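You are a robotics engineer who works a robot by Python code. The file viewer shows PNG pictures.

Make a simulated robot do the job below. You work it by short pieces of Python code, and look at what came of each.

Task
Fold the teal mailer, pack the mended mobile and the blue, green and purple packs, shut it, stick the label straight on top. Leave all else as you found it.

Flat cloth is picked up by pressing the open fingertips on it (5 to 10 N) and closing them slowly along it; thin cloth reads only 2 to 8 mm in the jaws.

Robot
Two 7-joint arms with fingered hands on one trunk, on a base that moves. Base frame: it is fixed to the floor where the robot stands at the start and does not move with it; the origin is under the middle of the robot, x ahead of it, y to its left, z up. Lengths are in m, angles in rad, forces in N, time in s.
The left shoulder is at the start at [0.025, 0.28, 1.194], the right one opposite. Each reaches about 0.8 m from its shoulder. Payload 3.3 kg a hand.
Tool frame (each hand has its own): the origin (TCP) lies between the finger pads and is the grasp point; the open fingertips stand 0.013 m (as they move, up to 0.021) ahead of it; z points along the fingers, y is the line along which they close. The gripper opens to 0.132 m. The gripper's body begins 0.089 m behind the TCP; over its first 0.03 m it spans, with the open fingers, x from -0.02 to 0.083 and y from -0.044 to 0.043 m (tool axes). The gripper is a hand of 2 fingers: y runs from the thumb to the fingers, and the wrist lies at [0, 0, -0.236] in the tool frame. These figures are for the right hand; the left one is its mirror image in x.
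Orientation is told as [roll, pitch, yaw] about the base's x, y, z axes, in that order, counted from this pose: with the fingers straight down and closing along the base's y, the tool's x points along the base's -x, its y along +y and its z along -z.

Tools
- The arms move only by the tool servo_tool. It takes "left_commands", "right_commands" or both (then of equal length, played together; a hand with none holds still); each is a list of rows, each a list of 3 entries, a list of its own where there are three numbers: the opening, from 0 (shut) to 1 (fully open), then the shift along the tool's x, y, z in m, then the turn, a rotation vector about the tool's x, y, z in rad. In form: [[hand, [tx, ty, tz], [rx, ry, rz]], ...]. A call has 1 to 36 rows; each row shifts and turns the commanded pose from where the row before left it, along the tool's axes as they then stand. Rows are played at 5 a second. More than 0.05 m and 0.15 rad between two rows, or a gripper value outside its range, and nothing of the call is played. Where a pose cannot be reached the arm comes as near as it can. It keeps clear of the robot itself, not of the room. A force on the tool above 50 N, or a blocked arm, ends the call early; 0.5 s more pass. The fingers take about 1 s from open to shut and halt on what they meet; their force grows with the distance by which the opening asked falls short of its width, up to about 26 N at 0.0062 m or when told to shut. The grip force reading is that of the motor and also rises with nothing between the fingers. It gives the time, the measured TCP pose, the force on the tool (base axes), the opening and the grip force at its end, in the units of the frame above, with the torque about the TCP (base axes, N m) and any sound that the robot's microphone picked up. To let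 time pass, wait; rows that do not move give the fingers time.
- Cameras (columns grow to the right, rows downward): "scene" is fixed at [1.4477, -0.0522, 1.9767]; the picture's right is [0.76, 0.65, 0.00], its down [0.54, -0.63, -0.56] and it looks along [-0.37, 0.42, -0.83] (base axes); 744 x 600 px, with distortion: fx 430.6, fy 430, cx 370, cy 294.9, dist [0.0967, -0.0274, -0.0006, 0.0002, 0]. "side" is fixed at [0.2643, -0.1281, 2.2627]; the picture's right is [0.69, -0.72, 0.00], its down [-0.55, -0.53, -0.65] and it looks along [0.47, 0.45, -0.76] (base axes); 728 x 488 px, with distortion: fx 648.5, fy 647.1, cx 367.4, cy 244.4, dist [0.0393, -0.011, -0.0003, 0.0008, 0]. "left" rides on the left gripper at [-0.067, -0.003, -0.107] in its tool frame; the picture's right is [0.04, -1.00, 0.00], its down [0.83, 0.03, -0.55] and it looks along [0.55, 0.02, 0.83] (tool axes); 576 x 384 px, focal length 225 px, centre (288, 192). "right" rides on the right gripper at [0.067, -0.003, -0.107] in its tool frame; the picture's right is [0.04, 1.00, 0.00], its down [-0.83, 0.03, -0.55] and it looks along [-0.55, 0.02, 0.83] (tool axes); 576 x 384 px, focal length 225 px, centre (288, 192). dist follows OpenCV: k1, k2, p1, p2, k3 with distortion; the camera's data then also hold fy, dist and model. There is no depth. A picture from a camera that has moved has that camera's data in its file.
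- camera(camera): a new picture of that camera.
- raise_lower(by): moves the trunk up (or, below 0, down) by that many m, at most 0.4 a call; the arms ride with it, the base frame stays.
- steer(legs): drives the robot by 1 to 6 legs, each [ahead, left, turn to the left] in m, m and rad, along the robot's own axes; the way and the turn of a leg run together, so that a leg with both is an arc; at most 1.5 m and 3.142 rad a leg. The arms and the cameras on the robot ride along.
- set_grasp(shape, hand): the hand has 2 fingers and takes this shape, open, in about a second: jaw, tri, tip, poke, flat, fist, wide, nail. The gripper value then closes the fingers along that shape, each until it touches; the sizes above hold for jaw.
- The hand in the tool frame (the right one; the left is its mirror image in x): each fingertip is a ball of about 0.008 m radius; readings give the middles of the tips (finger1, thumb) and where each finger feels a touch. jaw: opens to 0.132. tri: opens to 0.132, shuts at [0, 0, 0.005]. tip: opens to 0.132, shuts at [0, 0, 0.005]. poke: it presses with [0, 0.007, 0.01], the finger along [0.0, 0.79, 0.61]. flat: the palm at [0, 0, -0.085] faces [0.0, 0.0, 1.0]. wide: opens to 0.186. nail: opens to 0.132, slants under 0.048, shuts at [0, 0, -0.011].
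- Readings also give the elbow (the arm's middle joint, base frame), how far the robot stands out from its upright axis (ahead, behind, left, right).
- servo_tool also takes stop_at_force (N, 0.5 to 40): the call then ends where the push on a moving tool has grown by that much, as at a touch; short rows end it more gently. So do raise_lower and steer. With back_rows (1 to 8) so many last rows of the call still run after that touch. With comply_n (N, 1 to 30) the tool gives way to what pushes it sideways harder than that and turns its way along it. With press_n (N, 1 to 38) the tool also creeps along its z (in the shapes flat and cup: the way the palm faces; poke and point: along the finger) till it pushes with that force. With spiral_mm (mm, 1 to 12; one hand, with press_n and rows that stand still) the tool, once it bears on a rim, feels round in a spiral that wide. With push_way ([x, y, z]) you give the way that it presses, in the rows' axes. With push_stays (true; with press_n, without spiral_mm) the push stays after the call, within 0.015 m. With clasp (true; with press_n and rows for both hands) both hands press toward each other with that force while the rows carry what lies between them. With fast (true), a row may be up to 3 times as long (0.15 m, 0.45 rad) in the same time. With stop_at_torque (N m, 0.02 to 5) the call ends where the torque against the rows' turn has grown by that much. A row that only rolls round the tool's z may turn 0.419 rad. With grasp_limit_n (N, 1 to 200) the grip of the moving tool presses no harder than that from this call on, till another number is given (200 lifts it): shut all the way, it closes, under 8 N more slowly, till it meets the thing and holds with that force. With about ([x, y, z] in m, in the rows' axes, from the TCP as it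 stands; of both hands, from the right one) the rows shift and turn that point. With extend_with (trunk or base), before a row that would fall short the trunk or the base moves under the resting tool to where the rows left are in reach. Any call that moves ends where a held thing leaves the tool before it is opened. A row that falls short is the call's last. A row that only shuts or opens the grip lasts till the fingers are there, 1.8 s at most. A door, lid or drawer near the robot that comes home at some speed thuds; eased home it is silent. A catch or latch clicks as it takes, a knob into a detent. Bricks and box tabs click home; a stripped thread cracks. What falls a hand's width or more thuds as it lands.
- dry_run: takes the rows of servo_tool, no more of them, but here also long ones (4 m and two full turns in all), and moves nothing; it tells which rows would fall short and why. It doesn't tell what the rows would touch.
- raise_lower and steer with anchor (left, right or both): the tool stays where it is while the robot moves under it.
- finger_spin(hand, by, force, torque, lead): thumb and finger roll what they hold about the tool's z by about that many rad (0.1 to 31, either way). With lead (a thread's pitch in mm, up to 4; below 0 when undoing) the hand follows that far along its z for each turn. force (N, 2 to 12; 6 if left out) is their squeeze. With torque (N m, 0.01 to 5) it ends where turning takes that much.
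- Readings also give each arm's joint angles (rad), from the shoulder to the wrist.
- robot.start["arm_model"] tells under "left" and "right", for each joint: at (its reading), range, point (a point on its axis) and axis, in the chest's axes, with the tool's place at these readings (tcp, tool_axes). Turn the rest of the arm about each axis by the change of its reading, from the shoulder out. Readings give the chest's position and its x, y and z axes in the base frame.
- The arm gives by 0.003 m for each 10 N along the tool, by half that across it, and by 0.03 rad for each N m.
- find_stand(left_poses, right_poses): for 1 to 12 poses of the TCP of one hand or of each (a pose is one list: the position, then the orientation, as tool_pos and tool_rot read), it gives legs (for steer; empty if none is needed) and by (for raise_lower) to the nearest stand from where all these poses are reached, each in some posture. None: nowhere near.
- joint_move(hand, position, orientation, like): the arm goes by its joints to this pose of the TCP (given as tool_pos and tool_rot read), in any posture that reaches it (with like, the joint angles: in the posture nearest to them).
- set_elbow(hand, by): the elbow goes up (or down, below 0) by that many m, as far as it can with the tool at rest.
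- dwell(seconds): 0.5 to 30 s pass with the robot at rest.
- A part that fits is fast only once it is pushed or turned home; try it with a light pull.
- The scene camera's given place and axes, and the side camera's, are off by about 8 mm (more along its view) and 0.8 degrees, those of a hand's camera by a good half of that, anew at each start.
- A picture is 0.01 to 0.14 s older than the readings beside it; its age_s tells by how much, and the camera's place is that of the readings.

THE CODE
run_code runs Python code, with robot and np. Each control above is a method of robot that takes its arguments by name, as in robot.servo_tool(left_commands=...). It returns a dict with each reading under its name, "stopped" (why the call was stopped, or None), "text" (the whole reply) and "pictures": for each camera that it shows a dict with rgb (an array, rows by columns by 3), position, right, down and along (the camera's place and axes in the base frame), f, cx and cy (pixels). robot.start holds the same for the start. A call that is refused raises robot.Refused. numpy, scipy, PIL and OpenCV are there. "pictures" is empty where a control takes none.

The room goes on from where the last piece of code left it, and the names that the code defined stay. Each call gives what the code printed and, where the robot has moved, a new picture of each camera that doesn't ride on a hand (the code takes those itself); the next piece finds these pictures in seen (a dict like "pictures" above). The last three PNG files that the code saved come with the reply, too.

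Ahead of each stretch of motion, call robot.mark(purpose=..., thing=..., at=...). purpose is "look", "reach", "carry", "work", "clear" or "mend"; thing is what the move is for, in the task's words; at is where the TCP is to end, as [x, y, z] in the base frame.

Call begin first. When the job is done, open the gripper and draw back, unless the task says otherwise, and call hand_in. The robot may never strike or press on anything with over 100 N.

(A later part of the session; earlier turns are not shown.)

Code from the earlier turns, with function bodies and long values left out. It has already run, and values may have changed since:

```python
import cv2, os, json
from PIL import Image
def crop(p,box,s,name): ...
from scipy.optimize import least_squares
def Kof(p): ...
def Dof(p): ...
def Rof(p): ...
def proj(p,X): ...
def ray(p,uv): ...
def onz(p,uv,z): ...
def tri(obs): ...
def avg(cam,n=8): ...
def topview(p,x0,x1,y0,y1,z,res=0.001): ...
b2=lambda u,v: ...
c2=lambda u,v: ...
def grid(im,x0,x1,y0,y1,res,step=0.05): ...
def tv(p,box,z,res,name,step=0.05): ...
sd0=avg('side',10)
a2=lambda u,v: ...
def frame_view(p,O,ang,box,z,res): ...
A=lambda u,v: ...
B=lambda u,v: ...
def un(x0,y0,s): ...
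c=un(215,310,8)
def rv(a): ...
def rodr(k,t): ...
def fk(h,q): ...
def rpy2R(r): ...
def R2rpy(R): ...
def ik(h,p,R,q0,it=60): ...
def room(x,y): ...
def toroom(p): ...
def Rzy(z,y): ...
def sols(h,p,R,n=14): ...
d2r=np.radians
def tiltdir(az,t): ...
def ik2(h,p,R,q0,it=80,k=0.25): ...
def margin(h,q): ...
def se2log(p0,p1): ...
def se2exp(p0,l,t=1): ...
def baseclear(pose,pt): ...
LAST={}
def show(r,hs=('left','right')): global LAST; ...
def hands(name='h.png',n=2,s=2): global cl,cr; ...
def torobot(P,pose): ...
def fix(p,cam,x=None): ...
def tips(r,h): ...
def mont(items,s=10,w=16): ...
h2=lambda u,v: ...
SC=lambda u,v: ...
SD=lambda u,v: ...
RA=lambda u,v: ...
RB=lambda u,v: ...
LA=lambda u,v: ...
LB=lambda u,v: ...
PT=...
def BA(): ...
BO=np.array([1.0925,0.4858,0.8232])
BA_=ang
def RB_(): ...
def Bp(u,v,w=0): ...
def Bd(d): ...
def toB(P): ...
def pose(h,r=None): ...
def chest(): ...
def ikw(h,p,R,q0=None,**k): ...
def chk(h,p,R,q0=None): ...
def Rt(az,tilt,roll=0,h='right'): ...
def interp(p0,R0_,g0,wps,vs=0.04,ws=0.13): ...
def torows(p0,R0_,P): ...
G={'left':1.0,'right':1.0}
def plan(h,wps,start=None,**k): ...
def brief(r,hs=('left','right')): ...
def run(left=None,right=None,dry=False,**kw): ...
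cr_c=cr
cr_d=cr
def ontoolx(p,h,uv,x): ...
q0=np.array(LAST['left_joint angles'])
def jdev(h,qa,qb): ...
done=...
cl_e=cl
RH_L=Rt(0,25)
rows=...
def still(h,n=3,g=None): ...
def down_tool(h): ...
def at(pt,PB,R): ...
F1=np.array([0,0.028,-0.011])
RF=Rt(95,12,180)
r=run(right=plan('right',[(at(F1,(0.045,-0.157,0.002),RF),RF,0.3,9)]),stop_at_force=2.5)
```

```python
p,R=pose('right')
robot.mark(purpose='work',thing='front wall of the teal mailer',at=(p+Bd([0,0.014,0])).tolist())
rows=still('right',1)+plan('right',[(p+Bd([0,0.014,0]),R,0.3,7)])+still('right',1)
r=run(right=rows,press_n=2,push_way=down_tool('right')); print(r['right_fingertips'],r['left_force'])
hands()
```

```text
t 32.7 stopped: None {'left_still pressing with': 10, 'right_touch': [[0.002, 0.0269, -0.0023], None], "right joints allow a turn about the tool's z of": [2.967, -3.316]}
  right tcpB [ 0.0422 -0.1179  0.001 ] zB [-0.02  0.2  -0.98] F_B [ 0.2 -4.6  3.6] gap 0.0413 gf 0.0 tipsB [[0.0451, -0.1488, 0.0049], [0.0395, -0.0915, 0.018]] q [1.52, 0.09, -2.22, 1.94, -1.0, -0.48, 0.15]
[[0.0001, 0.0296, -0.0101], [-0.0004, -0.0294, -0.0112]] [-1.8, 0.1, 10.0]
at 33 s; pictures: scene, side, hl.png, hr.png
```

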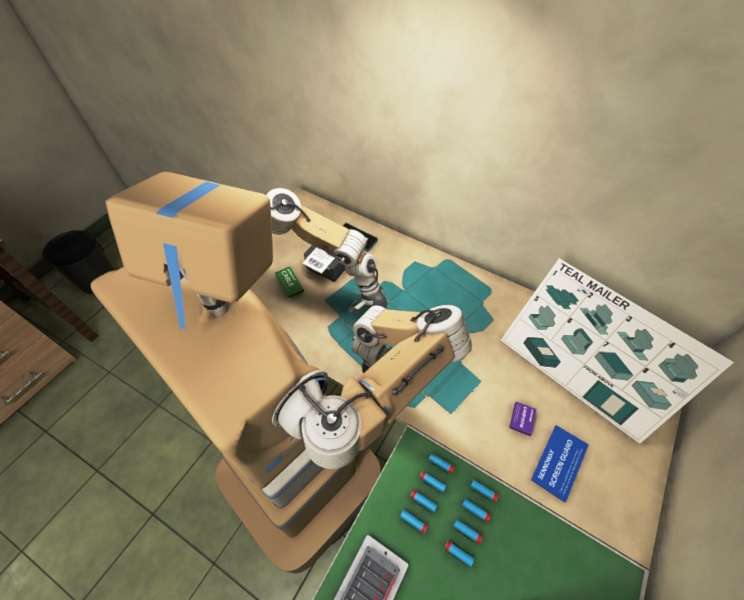

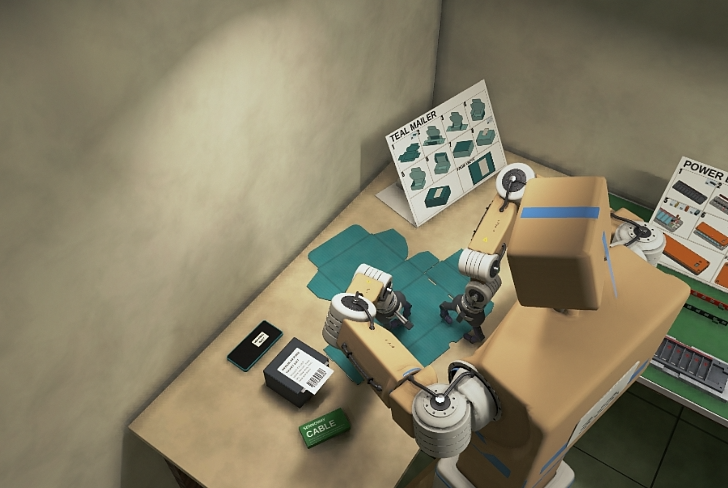

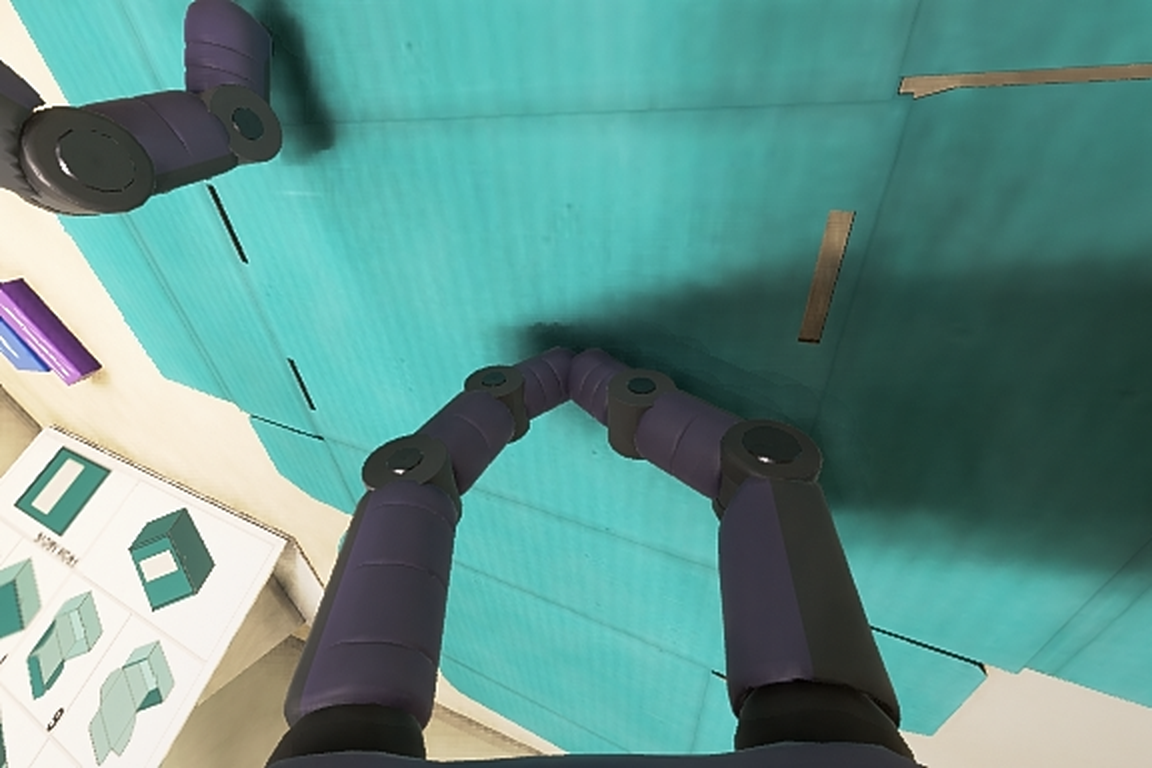

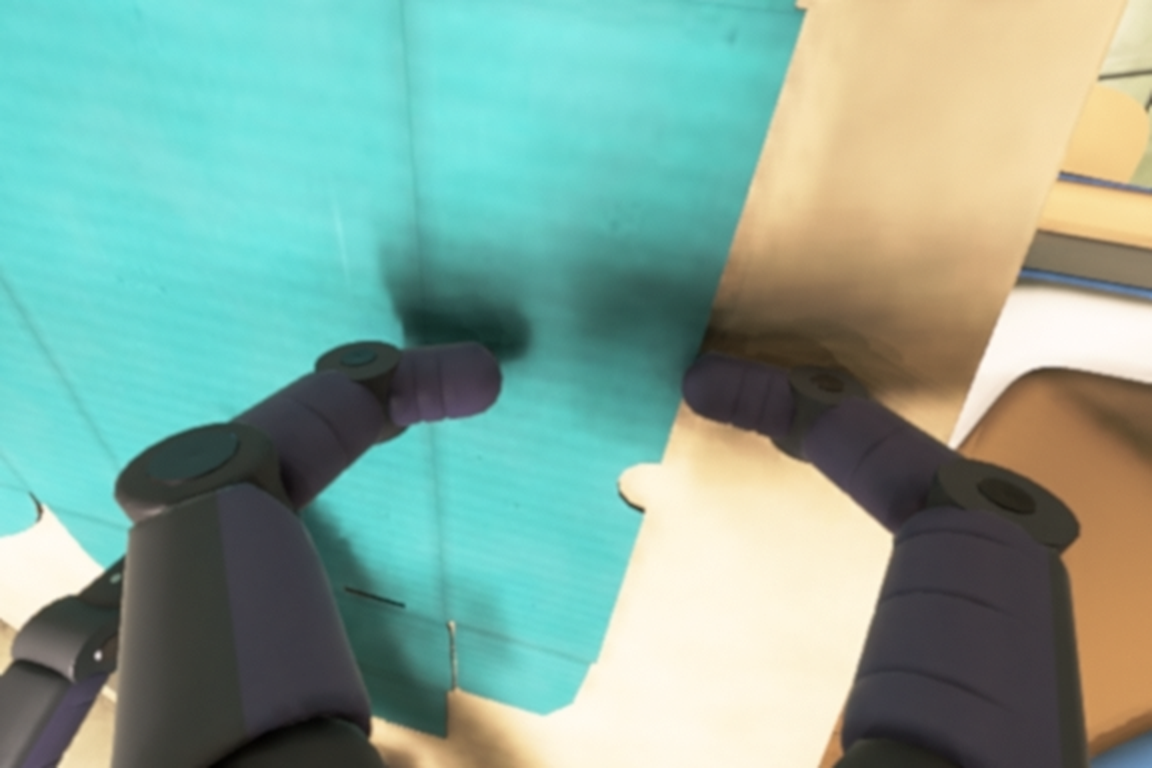

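```python
def relrows(h,dlist,g=None):
    """dlist: cumulative displacements in box axes; orientation kept"""
    R=pose(h)[1]; rows=[]; prev=np.zeros(3)
    for d in dlist:
        d=np.array(d,float); rows.append([G[h] if g is None else g,(R.T@Bd(d-prev)).tolist(),[0,0,0]]); prev=d
    return rows
eF=lambda th,rr=0.0695:np.array([0,-0.074-rr*np.cos(d2r(th)),rr*np.sin(d2r(th))])
rows=relrows('right',[eF(t)-eF(0) for t in(2,5,9,14,20)])
r=run(right=rows+still('right',2)); print(r['right_fingertips'],r['left_force'])
hands()
```

```text
t 34.3 stopped: None {'left_mean force': [-1.66, 1.15, 9.68], 'left_still pressing with': 10, 'right_mean force': [-0.21, 0.12, 0.34], "right joints allow a turn about the tool's z of": [2.967, -3.316]}
  right tcpB [ 0.0431 -0.11    0.0233] zB [-0.02  0.21 -0.98] F_B [-0.3  0.4  1. ] gap 0.0384 gf 0.1 tipsB [[0.0461, -0.1387, 0.0282], [0.0404, -0.0837, 0.0404]] q [1.58, 0.1, -2.18, 1.99, -1.04, -0.44, 0.18]
[[0.0004, 0.0272, -0.0108], [-0.0004, -0.0294, -0.0112]] [-1.8, 0.7, 9.6]
at 34 s; pictures: scene, side, hl.png, hr.png
```

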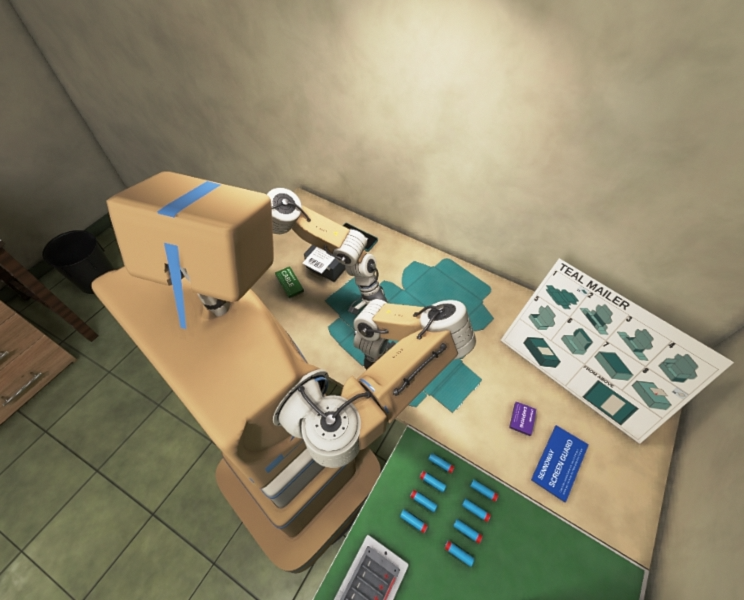

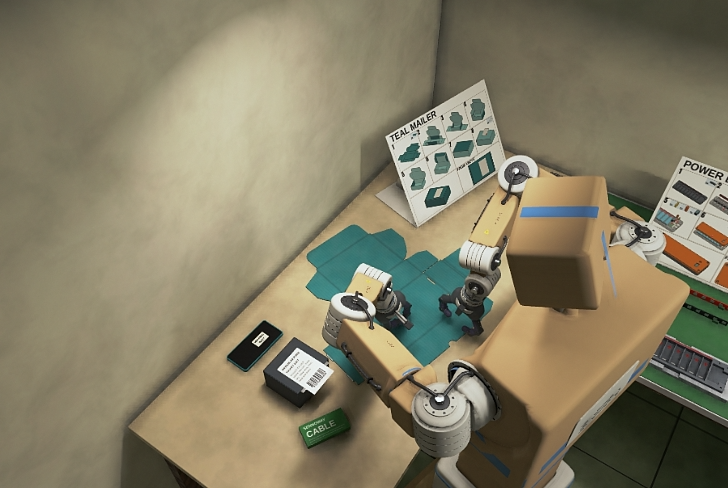

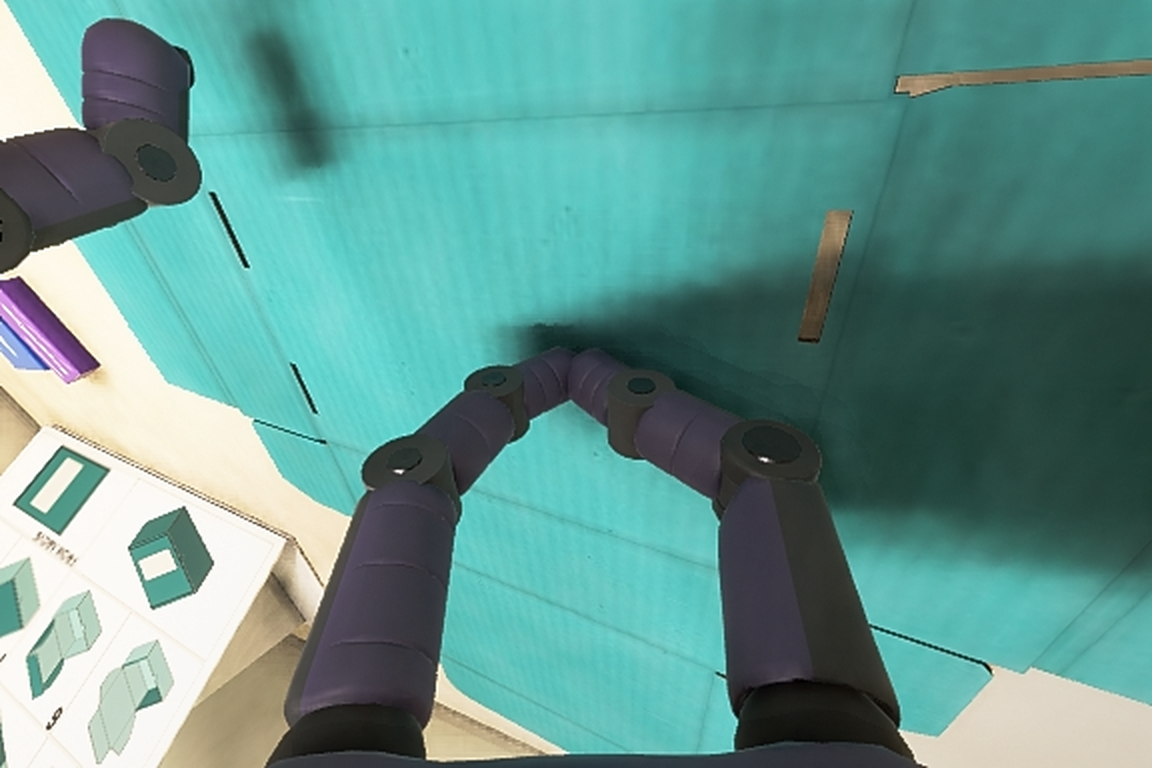

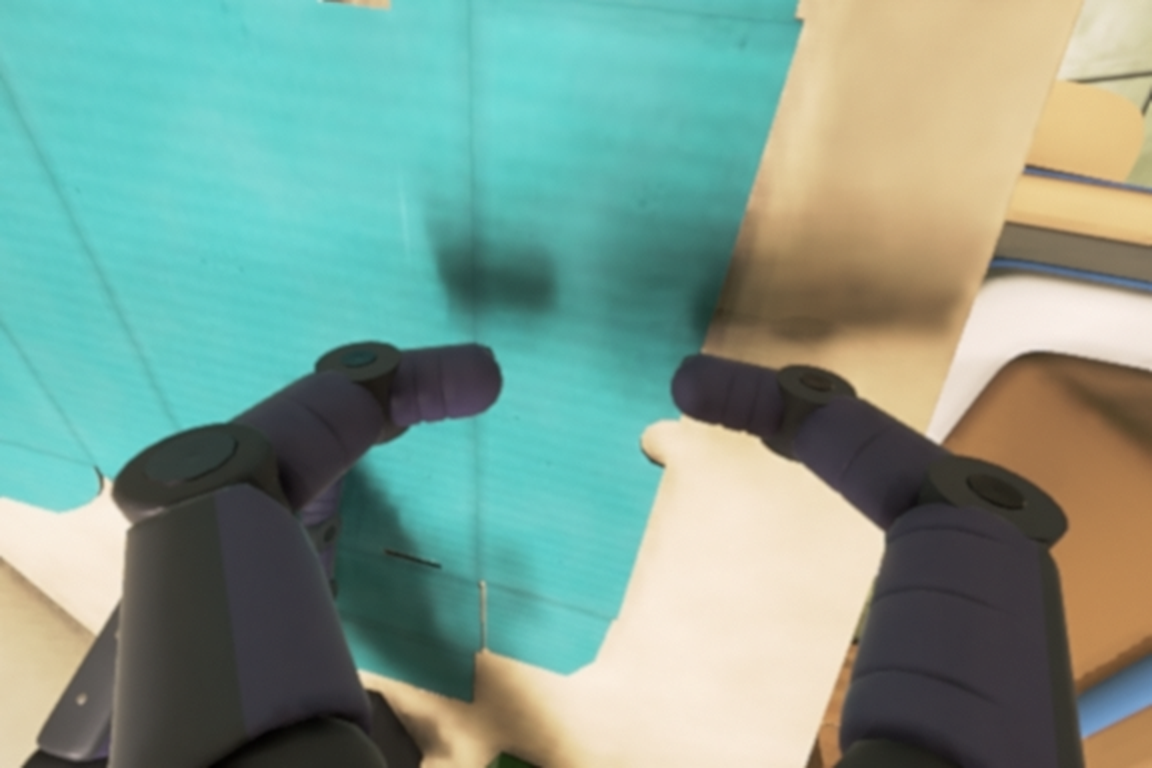

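```python
cl=avg('left',8); cr=avg('right',8); cl_f=cl; cr_f=cr
def gam(im,g=0.55): return (255*(np.array(im)/255.)**g).astype(np.uint8)
Image.fromarray(gam(crop(cl,(20,0,120,110),10,'a.png'))).save('a.png')
Image.fromarray(gam(np.vstack([np.array(crop(cr,(150,155,270,225),9,'b.png')),np.array(crop(cr,(320,160,440,230),9,'b.png'))]),0.45)).save('b.png')
T=tips(LAST,'right'); print(proj(fix(cl,'left'),T),proj(fix(cr,'right'),T))
P,R=pose('right'); print((fix(cl,'left')['position']-P)@R)
```

```text
[[  13.6152 -149.1469]
 [  72.4362   35.5791]] [[344.7525 191.0726]
 [226.5055 189.1122]]
[-0.1372 -0.063  -0.0769]
at 34 s; pictures: a.png, b.png
```

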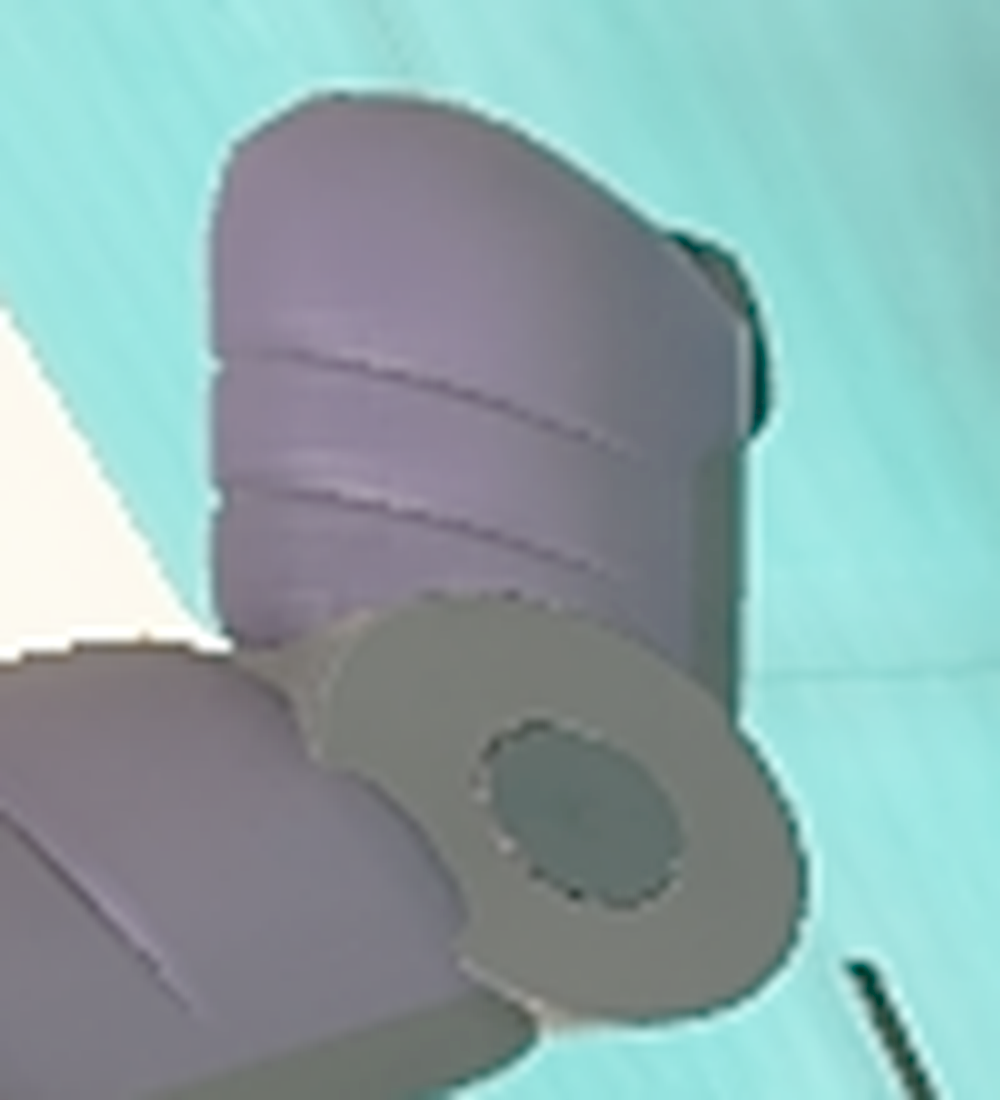

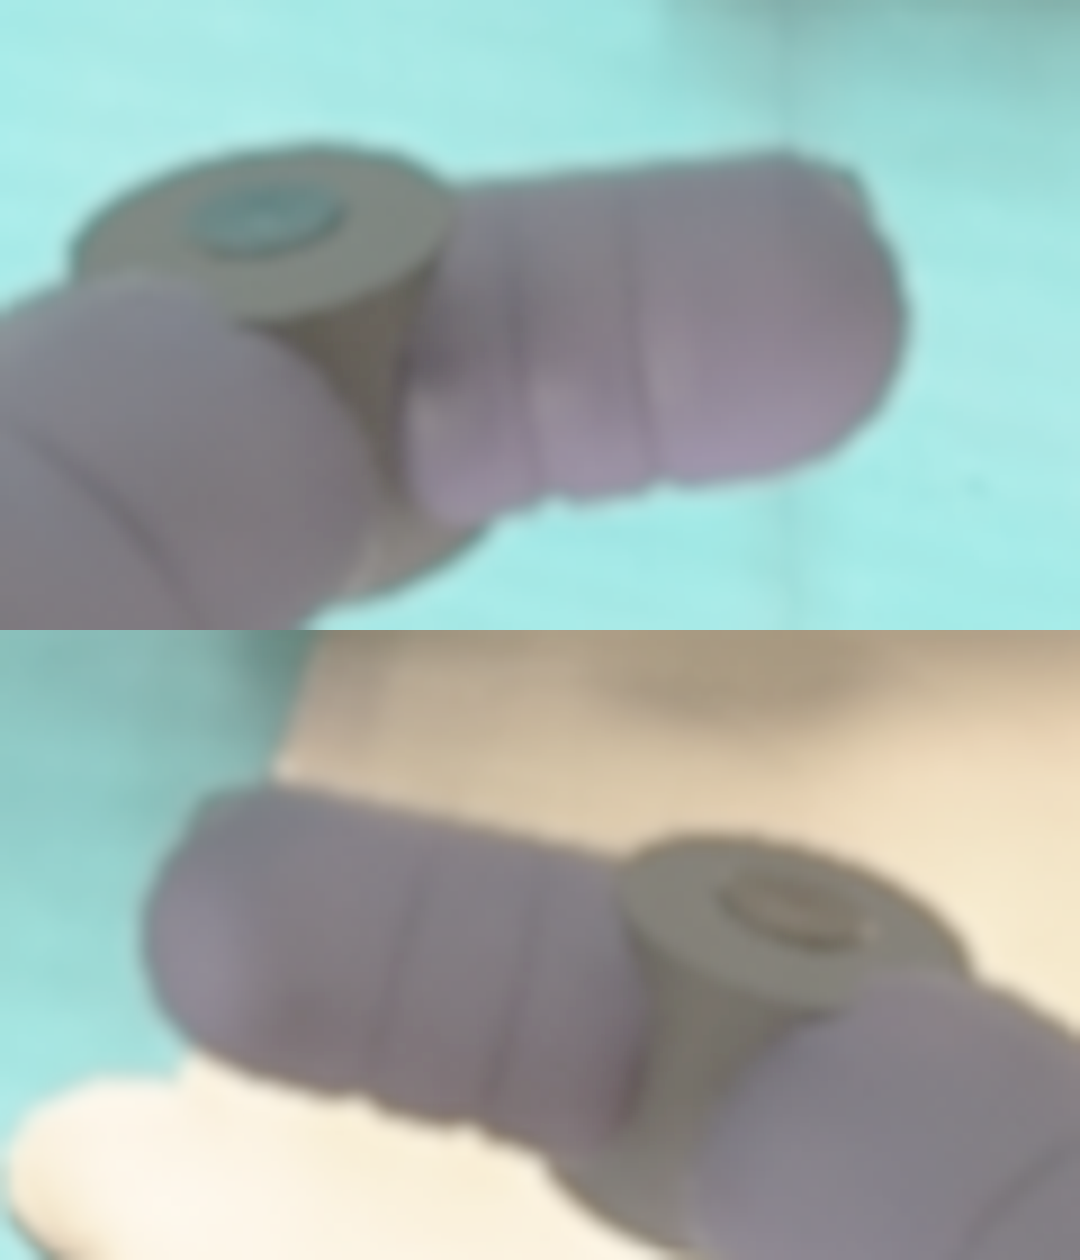

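```python
ua=un(20,0,10)
cth=np.array(LAST['right_fingertips'][1]); print(cth)
pts=[ua(*p) for p in[(670,235),(705,238),(740,270),(765,340),(772,400),(750,440)]]
for x in(-0.005,0,0.005): print(x,((ontoolx(fix(cl,'left'),'right',pts,x)-cth)*1000).round(1)[:,1:].tolist())
out=[ua(*p) for p in[(215,500),(212,250),(240,140),(330,92),(450,103),(560,160),(665,232),(748,460),(740,720)]]
print('outline',((ontoolx(fix(cl,'left'),'right',out,0)-cth)*1000).round(1)[:,1:].tolist())
print('hub',((ontoolx(fix(cl,'left'),'right',[ua(582,812)],-0.009)-cth)*1000).round(1))
ub=un(150,155,9)
for x in(-0.005,0,0.005): print('R',x,((ontoolx(fix(cr,'right'),'right',[ub(790,150),ub(855,175),ub(875,230)],x)-cth)*1000).round(1)[:,1:].tolist())
print('R outline',((ontoolx(fix(cr,'right'),'right',[ub(500,182),ub(700,160),ub(908,320),ub(850,440),ub(750,480),ub(500,520)],0)-cth)*1000).round(1)[:,1:].tolist())
```

```text
[-0.0004 -0.0294 -0.0112]
-0.005 [[5.1, 4.8], [5.3, 6.2], [4.4, 7.3], [1.7, 7.5], [-0.7, 7.1], [-2.6, 5.6]]
0 [[6.6, 7.5], [6.8, 8.9], [5.8, 10.0], [3.1, 10.3], [0.5, 9.8], [-1.4, 8.3]]
0.005 [[8.0, 10.1], [8.3, 11.6], [7.3, 12.8], [4.4, 13.0], [1.8, 12.6], [-0.3, 11.0]]
outline [[-7.5, -12.6], [1.8, -9.7], [6.1, -7.5], [8.7, -3.9], [9.6, 0.3], [8.5, 3.9], [6.6, 7.3], [-2.3, 8.0], [-13.8, 4.2]]
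hub [[ -8.6 -19.4  -7.5]]
R -0.005 [[-0.2, 26.7], [4.5, 23.7], [6.8, 16.8]]
R 0 [[1.9, 17.5], [6.2, 14.7], [8.4, 8.4]]
R 0.005 [[4.1, 8.2], [8.0, 5.6], [10.0, -0.1]]
R outline [[-13.8, 12.4], [-3.1, 15.8], [11.5, -0.8], [10.2, -11.6], [6.1, -14.9], [-4.4, -18.4]]
at 34 s; pictures: none, as the robot has not moved
```

```python
LE=lambda u,v:('left',cl_e,h2(u,v),0.6); RC=lambda u,v:('right',cr_c,h2(u,v),0.8)
for n,o in {'Lin_near':[LE(545,218),RC(743,287)],'Lin_far':[LE(556,367),RC(710,413)],'Rin_near':[RC(121,257)],'Rin_far':[LE(149,327),RC(188,391)],'Lwing':[LE(493,495),RC(602,532)],
 'FLear':[LE(437,136),RC(661,210)],'FRear':[LE(94,146),RC(189,186)],'slotLF':[LE(385,249),RC(565,308)],'slotLB':[LE(406.5,329),RC(562,382)],'slotRF':[LE(198,243)],'slotRB':[LE(235,314)],
 'gr1':[LE(838,139),RC(1008,243)],'gr2':[LE(797,232),RC(958,302)],'gr3':[LE(639,188),RC(851,267)],'gr4':[LE(665,97),RC(890,198)],'lab1':[LE(694,279)],'lab4':[LE(615,435),RC(806,474)]}.items(): PT[n][1].extend(o)
PT['lab2']=(0,[SC(311,316),('side',sd0,c(953,487),.5),LE(578,299)]); PT['lab3']=(0,[SC(314,150),('side',sd0,c(495,473),.5),LE(717,430)])
ZT=0.8217
XP,zt=BA()
O=np.mean([XP[k] for k in('slotLF','slotLB','slotRF','slotRB')],0); dd=XP['Rin_near']+XP['Rin_far']-XP['Lin_near']-XP['Lin_far']; ang=np.arctan2(dd[1],dd[0]); print(O,np.degrees(ang))
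bx=(-0.3,0.3,-0.17,0.39)
Image.fromarray(grid(frame_view(fix(cl_e,'left'),O,ang,bx,zt,0.0004),*bx,0.0004)).save('a.png')
```

```text
kn scene [-0.4  0.1]
kn scene [-0.4 -0.2]
kn scene [-0.3 -0.1]
kn scene [ 0.2 -0.4]
kn side [ 0.1 -0.8]
kn side [-0.1 -0.1]
kn right [0.5 0.8]
kn right [-1.5  2.9]
kn left [-1.2 -2.5]
kn left [-1.6 -1.1]
Lin_near [0.8268 0.44   0.8221] [0.1, 0.5, 0.7, 0.6, 0.4, 0.5, 0.5]
Lin_far [0.8378 0.5746 0.8225] [0.3, 0.4, 0.9, 0.2, 0.4, 0.2]
Rin_near [1.3471 0.3964 0.8219] [0.2, 0.1, 0.5, 0.4, 1.0]
Rin_far [1.3585 0.5309 0.822 ] [0.1, 0.1, 0.6, 0.6, 0.9]
Lwing [0.9492 0.7588 0.8222] [0.1, 0.3, 0.5, 1.0, 0.3, 1.0]
Rwing [1.2779 0.7318 0.822 ] [0.1, 0.1]
FLear [0.9014 0.3746 0.822 ] [0.3, 0.6, 0.3, 0.4, 0.3, 0.3, 0.8]
FRear [1.2623 0.3445 0.8223] [0.1, 0.4, 1.2, 1.0, 0.5, 1.0]
slotLF [0.9807 0.4555 0.8223] [0.0, 0.2, 0.5, 0.8, 0.2, 1.1]
slotLB [0.9873 0.5335 0.8224] [0.0, 0.3, 0.5, 0.3, 0.6, 1.0]
slotRF [1.1981 0.4374 0.8223] [0.3, 0.3, 0.5]
slotRB [1.2043 0.5153 0.8219] [0.1, 0.2, 0.2]
corner [0.4738 0.1672 0.8199] [1.5, 0.2, 0.5]
gr1 [0.6308 0.4067 0.8361] [0.5, 0.5, 0.4, 0.7, 1.8, 0.4]
gr2 [0.6472 0.4573 0.836 ] [0.5, 0.1, 0.3, 0.2, 0.3, 1.4]
gr3 [0.7498 0.4216 0.8352] [0.6, 0.2, 0.5, 0.3, 0.3, 2.0]
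gr4 [0.7326 0.371  0.8342] [0.4, 0.5, 0.4, 0.4, 1.0, 0.9]
lab1 [0.7103 0.4662 0.8956] [0.4, 0.3, 1.2, 0.4, 0.2]
lab4 [0.7683 0.59   0.8974] [0.7, 0.2, 0.1, 0.3, 0.6]
lab2 [0.7856 0.4781 0.8943] [0.1, 0.2, 0.3]
lab3 [0.6928 0.5776 0.8996] [0.2, 0.3, 0.2]
scene [ 0.0032 -0.0051 -0.0039 -0.0048  0.0025 -0.0031]
side [ 0.0015 -0.0004 -0.0016 -0.0093 -0.0017  0.0009]
left [-0.0009 -0.0025 -0.004  -0.0035 -0.0049 -0.0073]
right [-0.0012  0.004   0.0101 -0.0052 -0.0005 -0.0006]
zt 0.8220494813174898
[1.0926 0.4854 0.8222] -4.790701947195516
at 34 s; pictures: a.png
```

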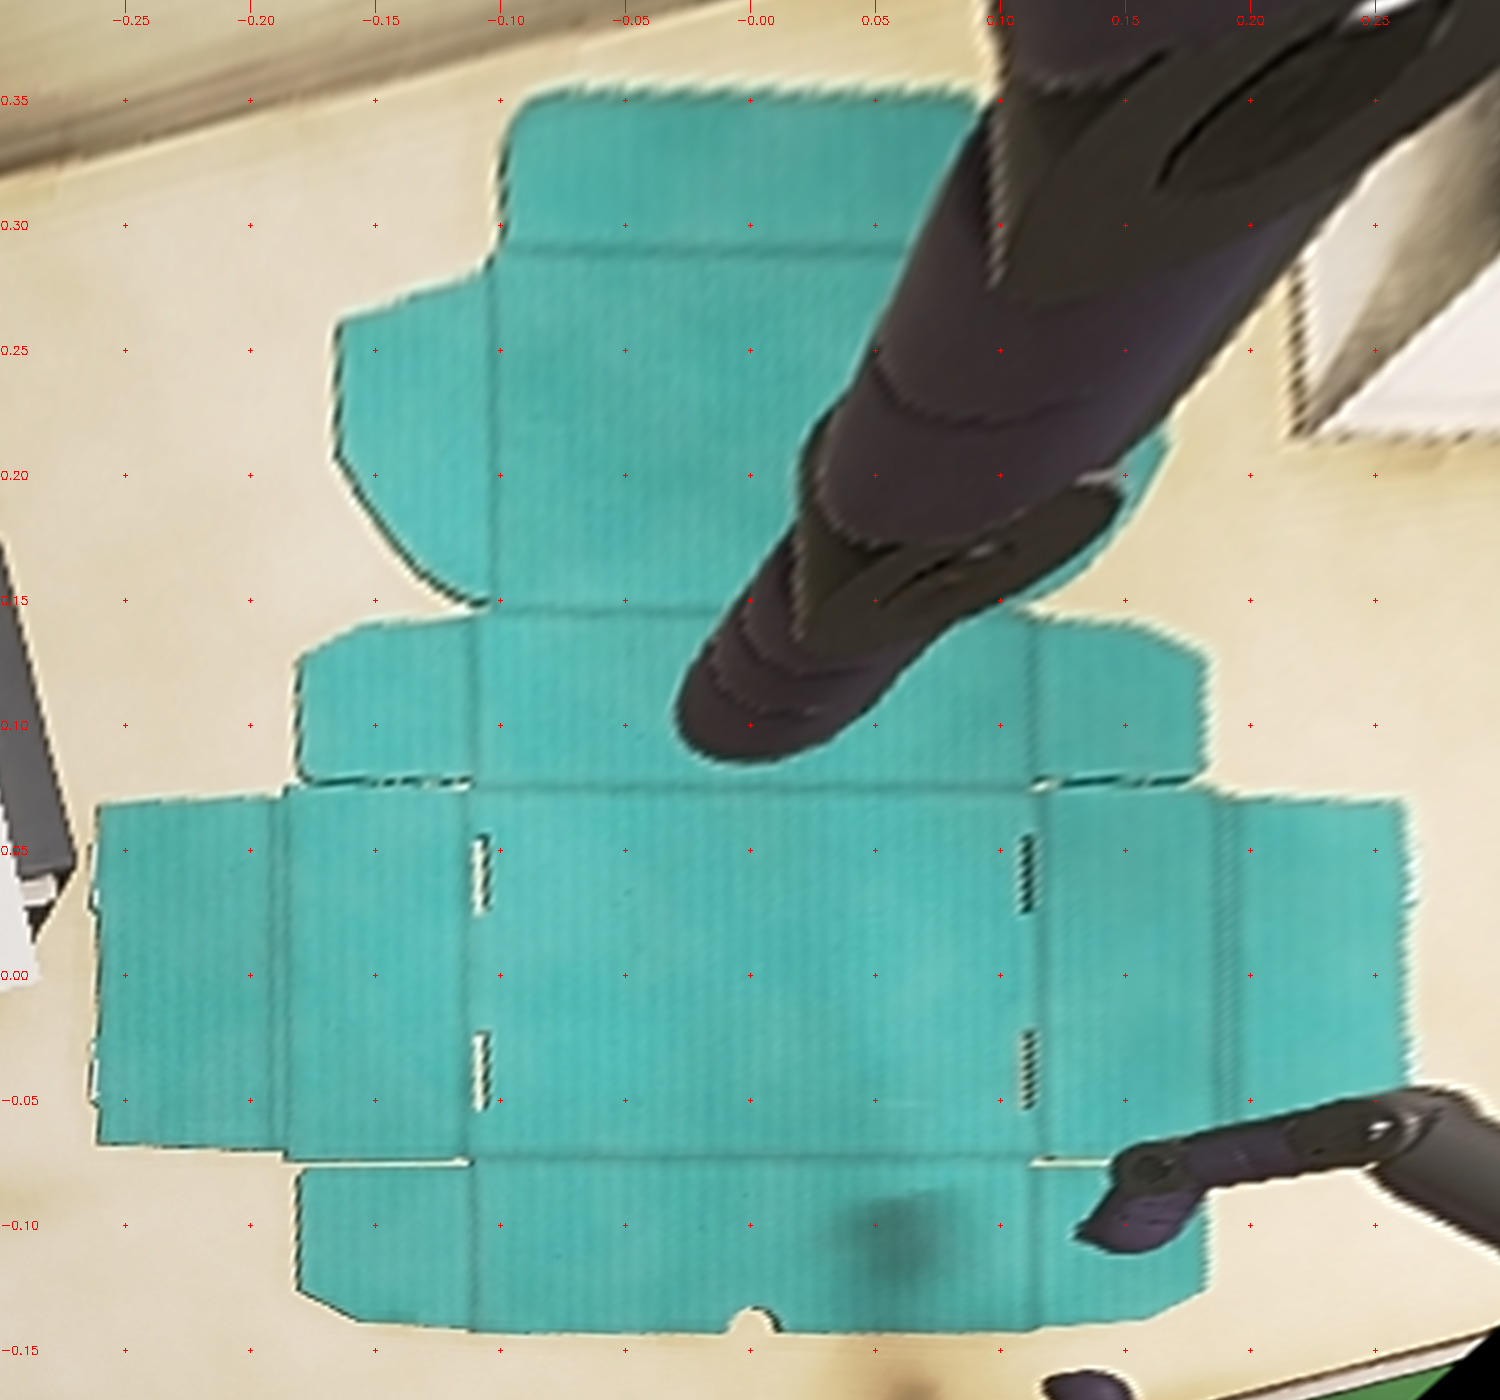

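```python
def mirror(P): return [(-u,v) for u,v in P]
def flipv(P): return [(u,-v) for u,v in P]
ear=[(0.112,0.0765),(0.178,0.0765),(0.181,0.080),(0.181,0.126),(0.157,0.1385),(0.112,0.142)]
wing=[(0.103,0.148),(0.112,0.149),(0.135,0.165),(0.153,0.187),(0.166,0.208),(0.166,0.261),(0.103,0.283)]
PAN={'base':(None,None,[(-.1145,-.074),(.1145,-.074),(.1145,.074),(-.1145,.074)]),
'F':('base',((0,-.074),(0,-1)),[(-.112,-.074),(.112,-.074),(.112,-.1435),(.011,-.1435),(.008,-.136),(0,-.133),(-.008,-.136),(-.011,-.1435),(-.112,-.1435)]),
'B':('base',((0,.074),(0,1)),[(-.112,.074),(.112,.074),(.112,.145),(-.112,.145)]),
'lid':('B',((0,.145),(0,1)),[(-.103,.145),(.103,.145),(.103,.289),(-.103,.289)]),
'tuck':('lid',((0,.289),(0,1)),[(-.099,.289),(.099,.289),(.099,.336),(.094,.349),(.081,.354),(-.081,.354),(-.094,.349),(-.099,.336)])}
for sname,sg in(('R',1),('L',-1)):
    m_=(lambda P:P) if sg>0 else mirror
    PAN['eF'+sname]=('F',((sg*.112,0),(sg,0)),m_(flipv(ear))); PAN['eB'+sname]=('B',((sg*.112,0),(sg,0)),m_(ear))
    PAN['w'+sname]=('lid',((sg*.103,0),(sg,0)),m_(wing))
    PAN['o'+sname]=('base',((sg*.1145,0),(sg,0)),m_([(.1145,-.0745),(.1855,-.0745),(.1855,.0745),(.1145,.0745)]))
    PAN['s'+sname]=('o'+sname,((sg*.1855,0),(sg,0)),m_([(.1855,-.071),(.192,-.071),(.192,.071),(.1855,.071)]))
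    PAN['i'+sname]=('s'+sname,((sg*.192,0),(sg,0)),m_([(.192,-.071),(.2615,-.068),(.2615,.068),(.192,.071)]))
ANG={k:0. for k in PAN if k!='base'}
def ptf(name,A_):
    par,hg,_=PAN[name]
    if par is None: return np.eye(3),np.zeros(3)
    Rp,tp=ptf(par,A_); o=np.array([*hg[0],0.]); d=np.array([*hg[1],0.]); Rh=rodr(np.cross(d,[0,0,1.]),d2r(A_[name]))
    return Rp@Rh,Rp@(o-Rh@o)+tp
def ppt(name,uv,A_=None,off=0):
    R,t=ptf(name,ANG if A_ is None else A_); uv=np.atleast_2d(uv); return np.c_[uv,np.full(len(uv),off)]@R.T+t
def toW(PB,S_=None):
    o,a_=(BO,BA_) if S_ is None else S_
    return o+np.atleast_2d(PB)@rodr(np.array([0,0,1.]),a_).T
SLOTS=[[(sg*.1055,s2*.024),(sg*.112,s2*.024),(sg*.112,s2*.055),(sg*.1055,s2*.055)] for sg in(1,-1) for s2 in(1,-1)]
def overlay(p,cam,box=None,s=2,A_=None,S_=None,g=1.0,names=None):
    p=fix(p,cam); H_,W_=p['rgb'].shape[:2]; box=box or (0,0,W_,H_)
    im=cv2.resize(p['rgb'][box[1]:box[3],box[0]:box[2]],None,fx=s,fy=s,interpolation=cv2.INTER_CUBIC); im=np.ascontiguousarray(gam(im,g))
    polys=[(n,PAN[n][2]) for n in (PAN if names is None else names)]+([('base',q) for q in SLOTS] if names is None or 'base' in names else [])
    for n,poly in polys:
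        P=toW(ppt(n,poly,A_),S_)
        for i in range(len(P)):
            seg=P[i]+np.linspace(0,1,12)[:,None]*(P[(i+1)%len(P)]-P[i]); ok=((seg-p['position'])@p['along'])>0.02
            if ok.sum()<2: continue
            uv=(proj(p,seg[ok])-box[:2]+.5)*s-.5
            if np.abs(uv).max()>2e4: continue
            cv2.polylines(im,[np.round(uv*8).astype(np.int32)],False,(255,40,40),1,cv2.LINE_AA,3)
    return im
def fitpts(obs,free,prior=None,verbose=True,apply=True):
    """obs: (pic,cam,panel,(u,v),(px,py)); free: names among x,y,yaw,z and hinges"""
    global BO,BA_
    def unpack(x):
        A_=dict(ANG); o=BO.copy(); a_=BA_
        for k,val in zip(free,x):
            if k in'xyz': o['xyz'.index(k)]+=val/1000
            elif k=='yaw': a_+=d2r(val)
            else: A_[k]+=val
        return A_,(o,a_)
    def res(x):
        A_,S_=unpack(x); return np.r_[np.concatenate([proj(fix(p,cm),toW(ppt(n,uv,A_),S_))[0]-px for p,cm,n,uv,px in obs]),x*0.003]
    s_=least_squares(res,np.zeros(len(free)),loss='soft_l1',f_scale=2); A_,S_=unpack(s_.x)
    if verbose: print({k:(round(A_[k],1) if k in A_ else round(v_,2)) for k,v_ in zip(free,s_.x)},'res',np.linalg.norm(s_.fun[:2*len(obs)].reshape(-1,2),axis=1).round(1))
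    if apply: ANG.update(A_); BO,BA_=S_
    return A_,S_
BO=np.array([1.0926,0.4854,0.8217]); BA_=ang
obs=[(cl_f,'left','base',(-.10875,-.0395),h2(825,276)),(cl_f,'left','base',(.10875,-.0395),h2(229,229)),(cl_f,'left','base',(.10875,.0395),h2(304,388)),
 (cl_f,'left','oL',(-.1855,.0745),h2(1027,670)),(cr_f,'right','F',(0,-.133),h2(641,440)),(cr_f,'right','iL',(-.2615,-.068),h2(473,702)),(cr_f,'right','eFL',(-.181,-.126),h2(570,675))]
fitpts(obs,['x','y','yaw'])
def both(names=None,g=1.0,fixed=False):
    Image.fromarray(overlay(cl,'left',names=names,g=g)).save('hl.png'); Image.fromarray(overlay(cr,'right',names=names,g=g)).save('hr.png')
def fixedviews(ov=True,n=3,names=None):
    global sc,sd
    sc=avg('scene',n); sd=avg('side',n)
    nm=names if ov else []
    Image.fromarray(np.hstack([overlay(sc,'scene',(310,215,510,425),4,names=nm),overlay(sd,'side',(300,185,510,395),4,names=nm)])).save('fx.png')
both(); fixedviews()
```

```text
{'x': np.float64(0.82), 'y': np.float64(3.56), 'yaw': np.float64(1.02)} res [3.7 3.2 2.7 4.  5.1 0.5 3.6]
at 34 s; pictures: hl.png, hr.png, fx.png
```

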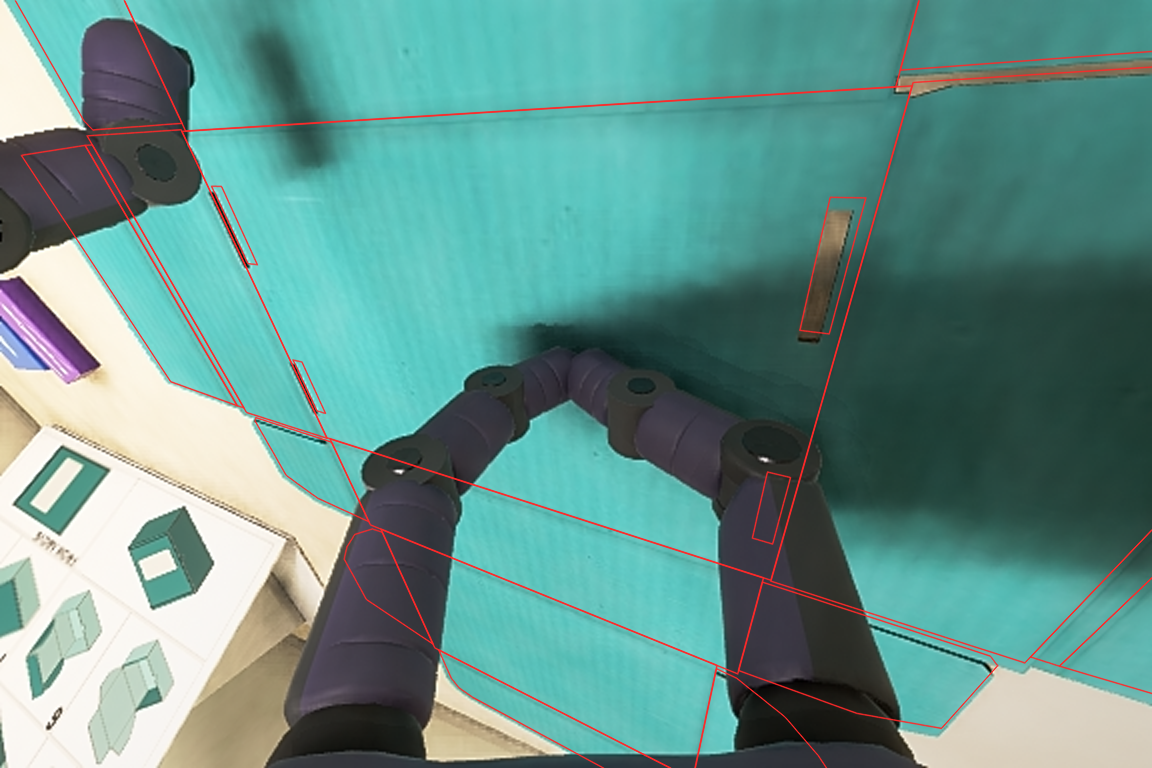

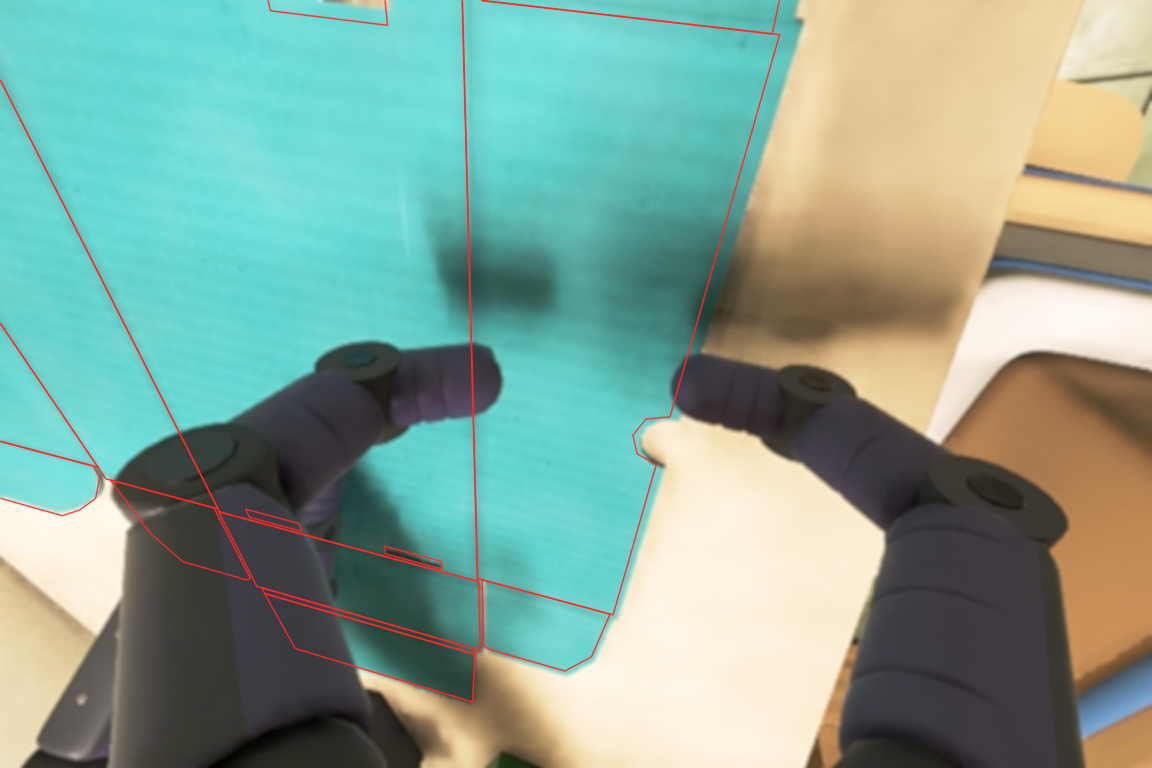

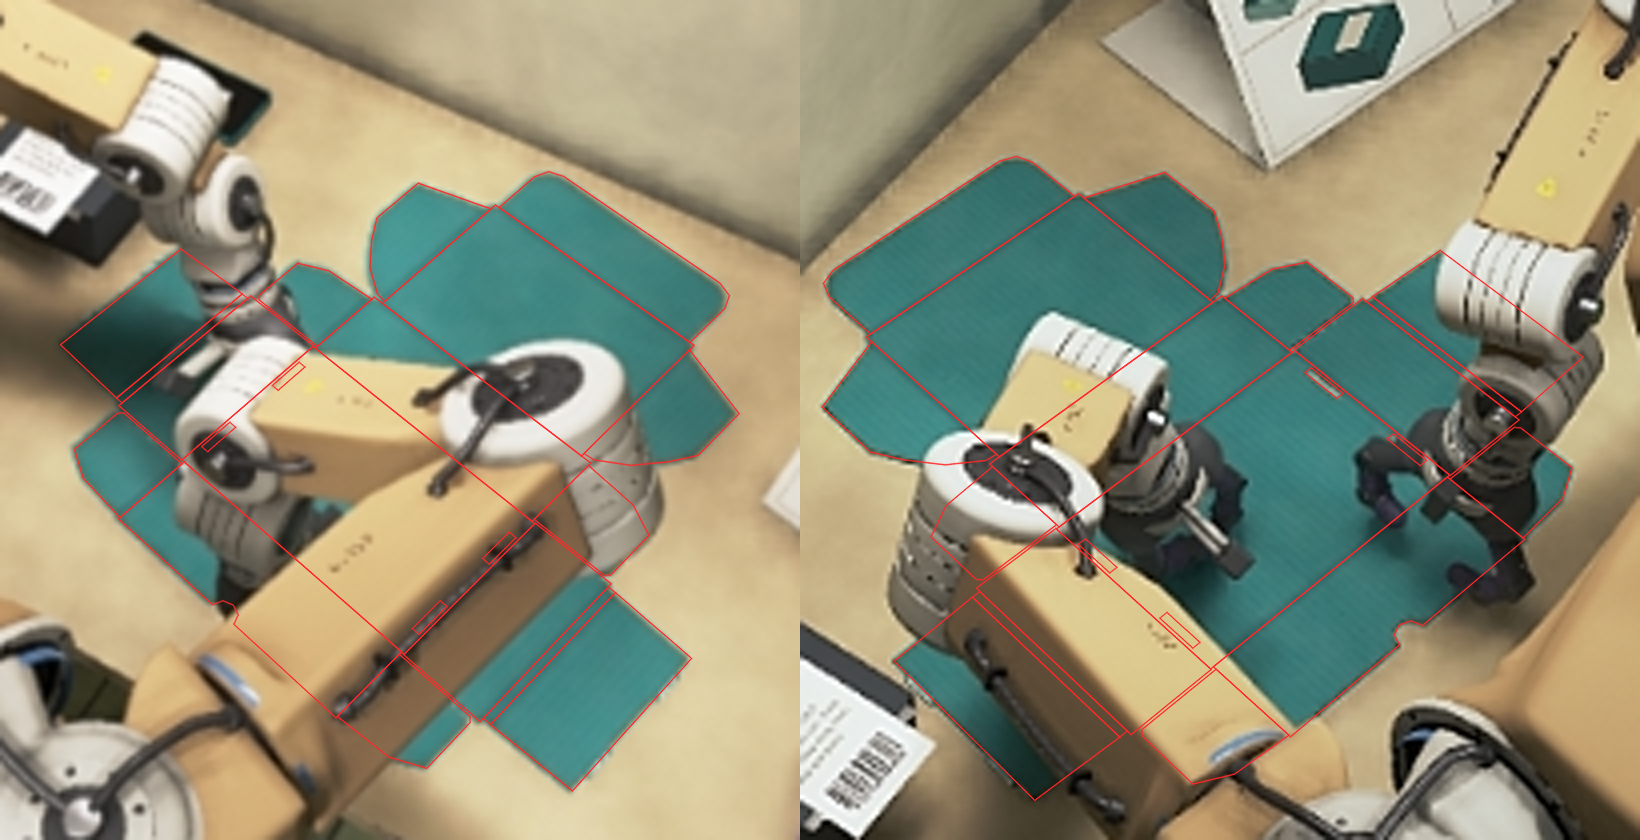

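```python
S0=(np.array([1.0926,0.4854,0.8217]),ang)
Image.fromarray(overlay(cr_d,'right',S_=S0)).save('a.png')
print(os.listdir('pics')[-30:])
```

```text
['012_scene.png', '117_right.png', '039_side.png', '108_side.png', '080_left.png', '000_side.json', '004_scene.png', '008_side.png', '106_right.png', '111_left.png', '083_right.png', '096_scene.json', '070_right.png', '072_scene.json', '115_left.png', '041_side.json', '120_right.png', '126_scene.png', '125_scene.json', '107_right.json', '026_side.json', '001_scene.json', '060_left.png', '000_right.json', '000_side.png', '102_side.png', '019_scene.png', '012_scene.json', '045_right.png', '061_left.png']
at 34 s; pictures: a.png
```

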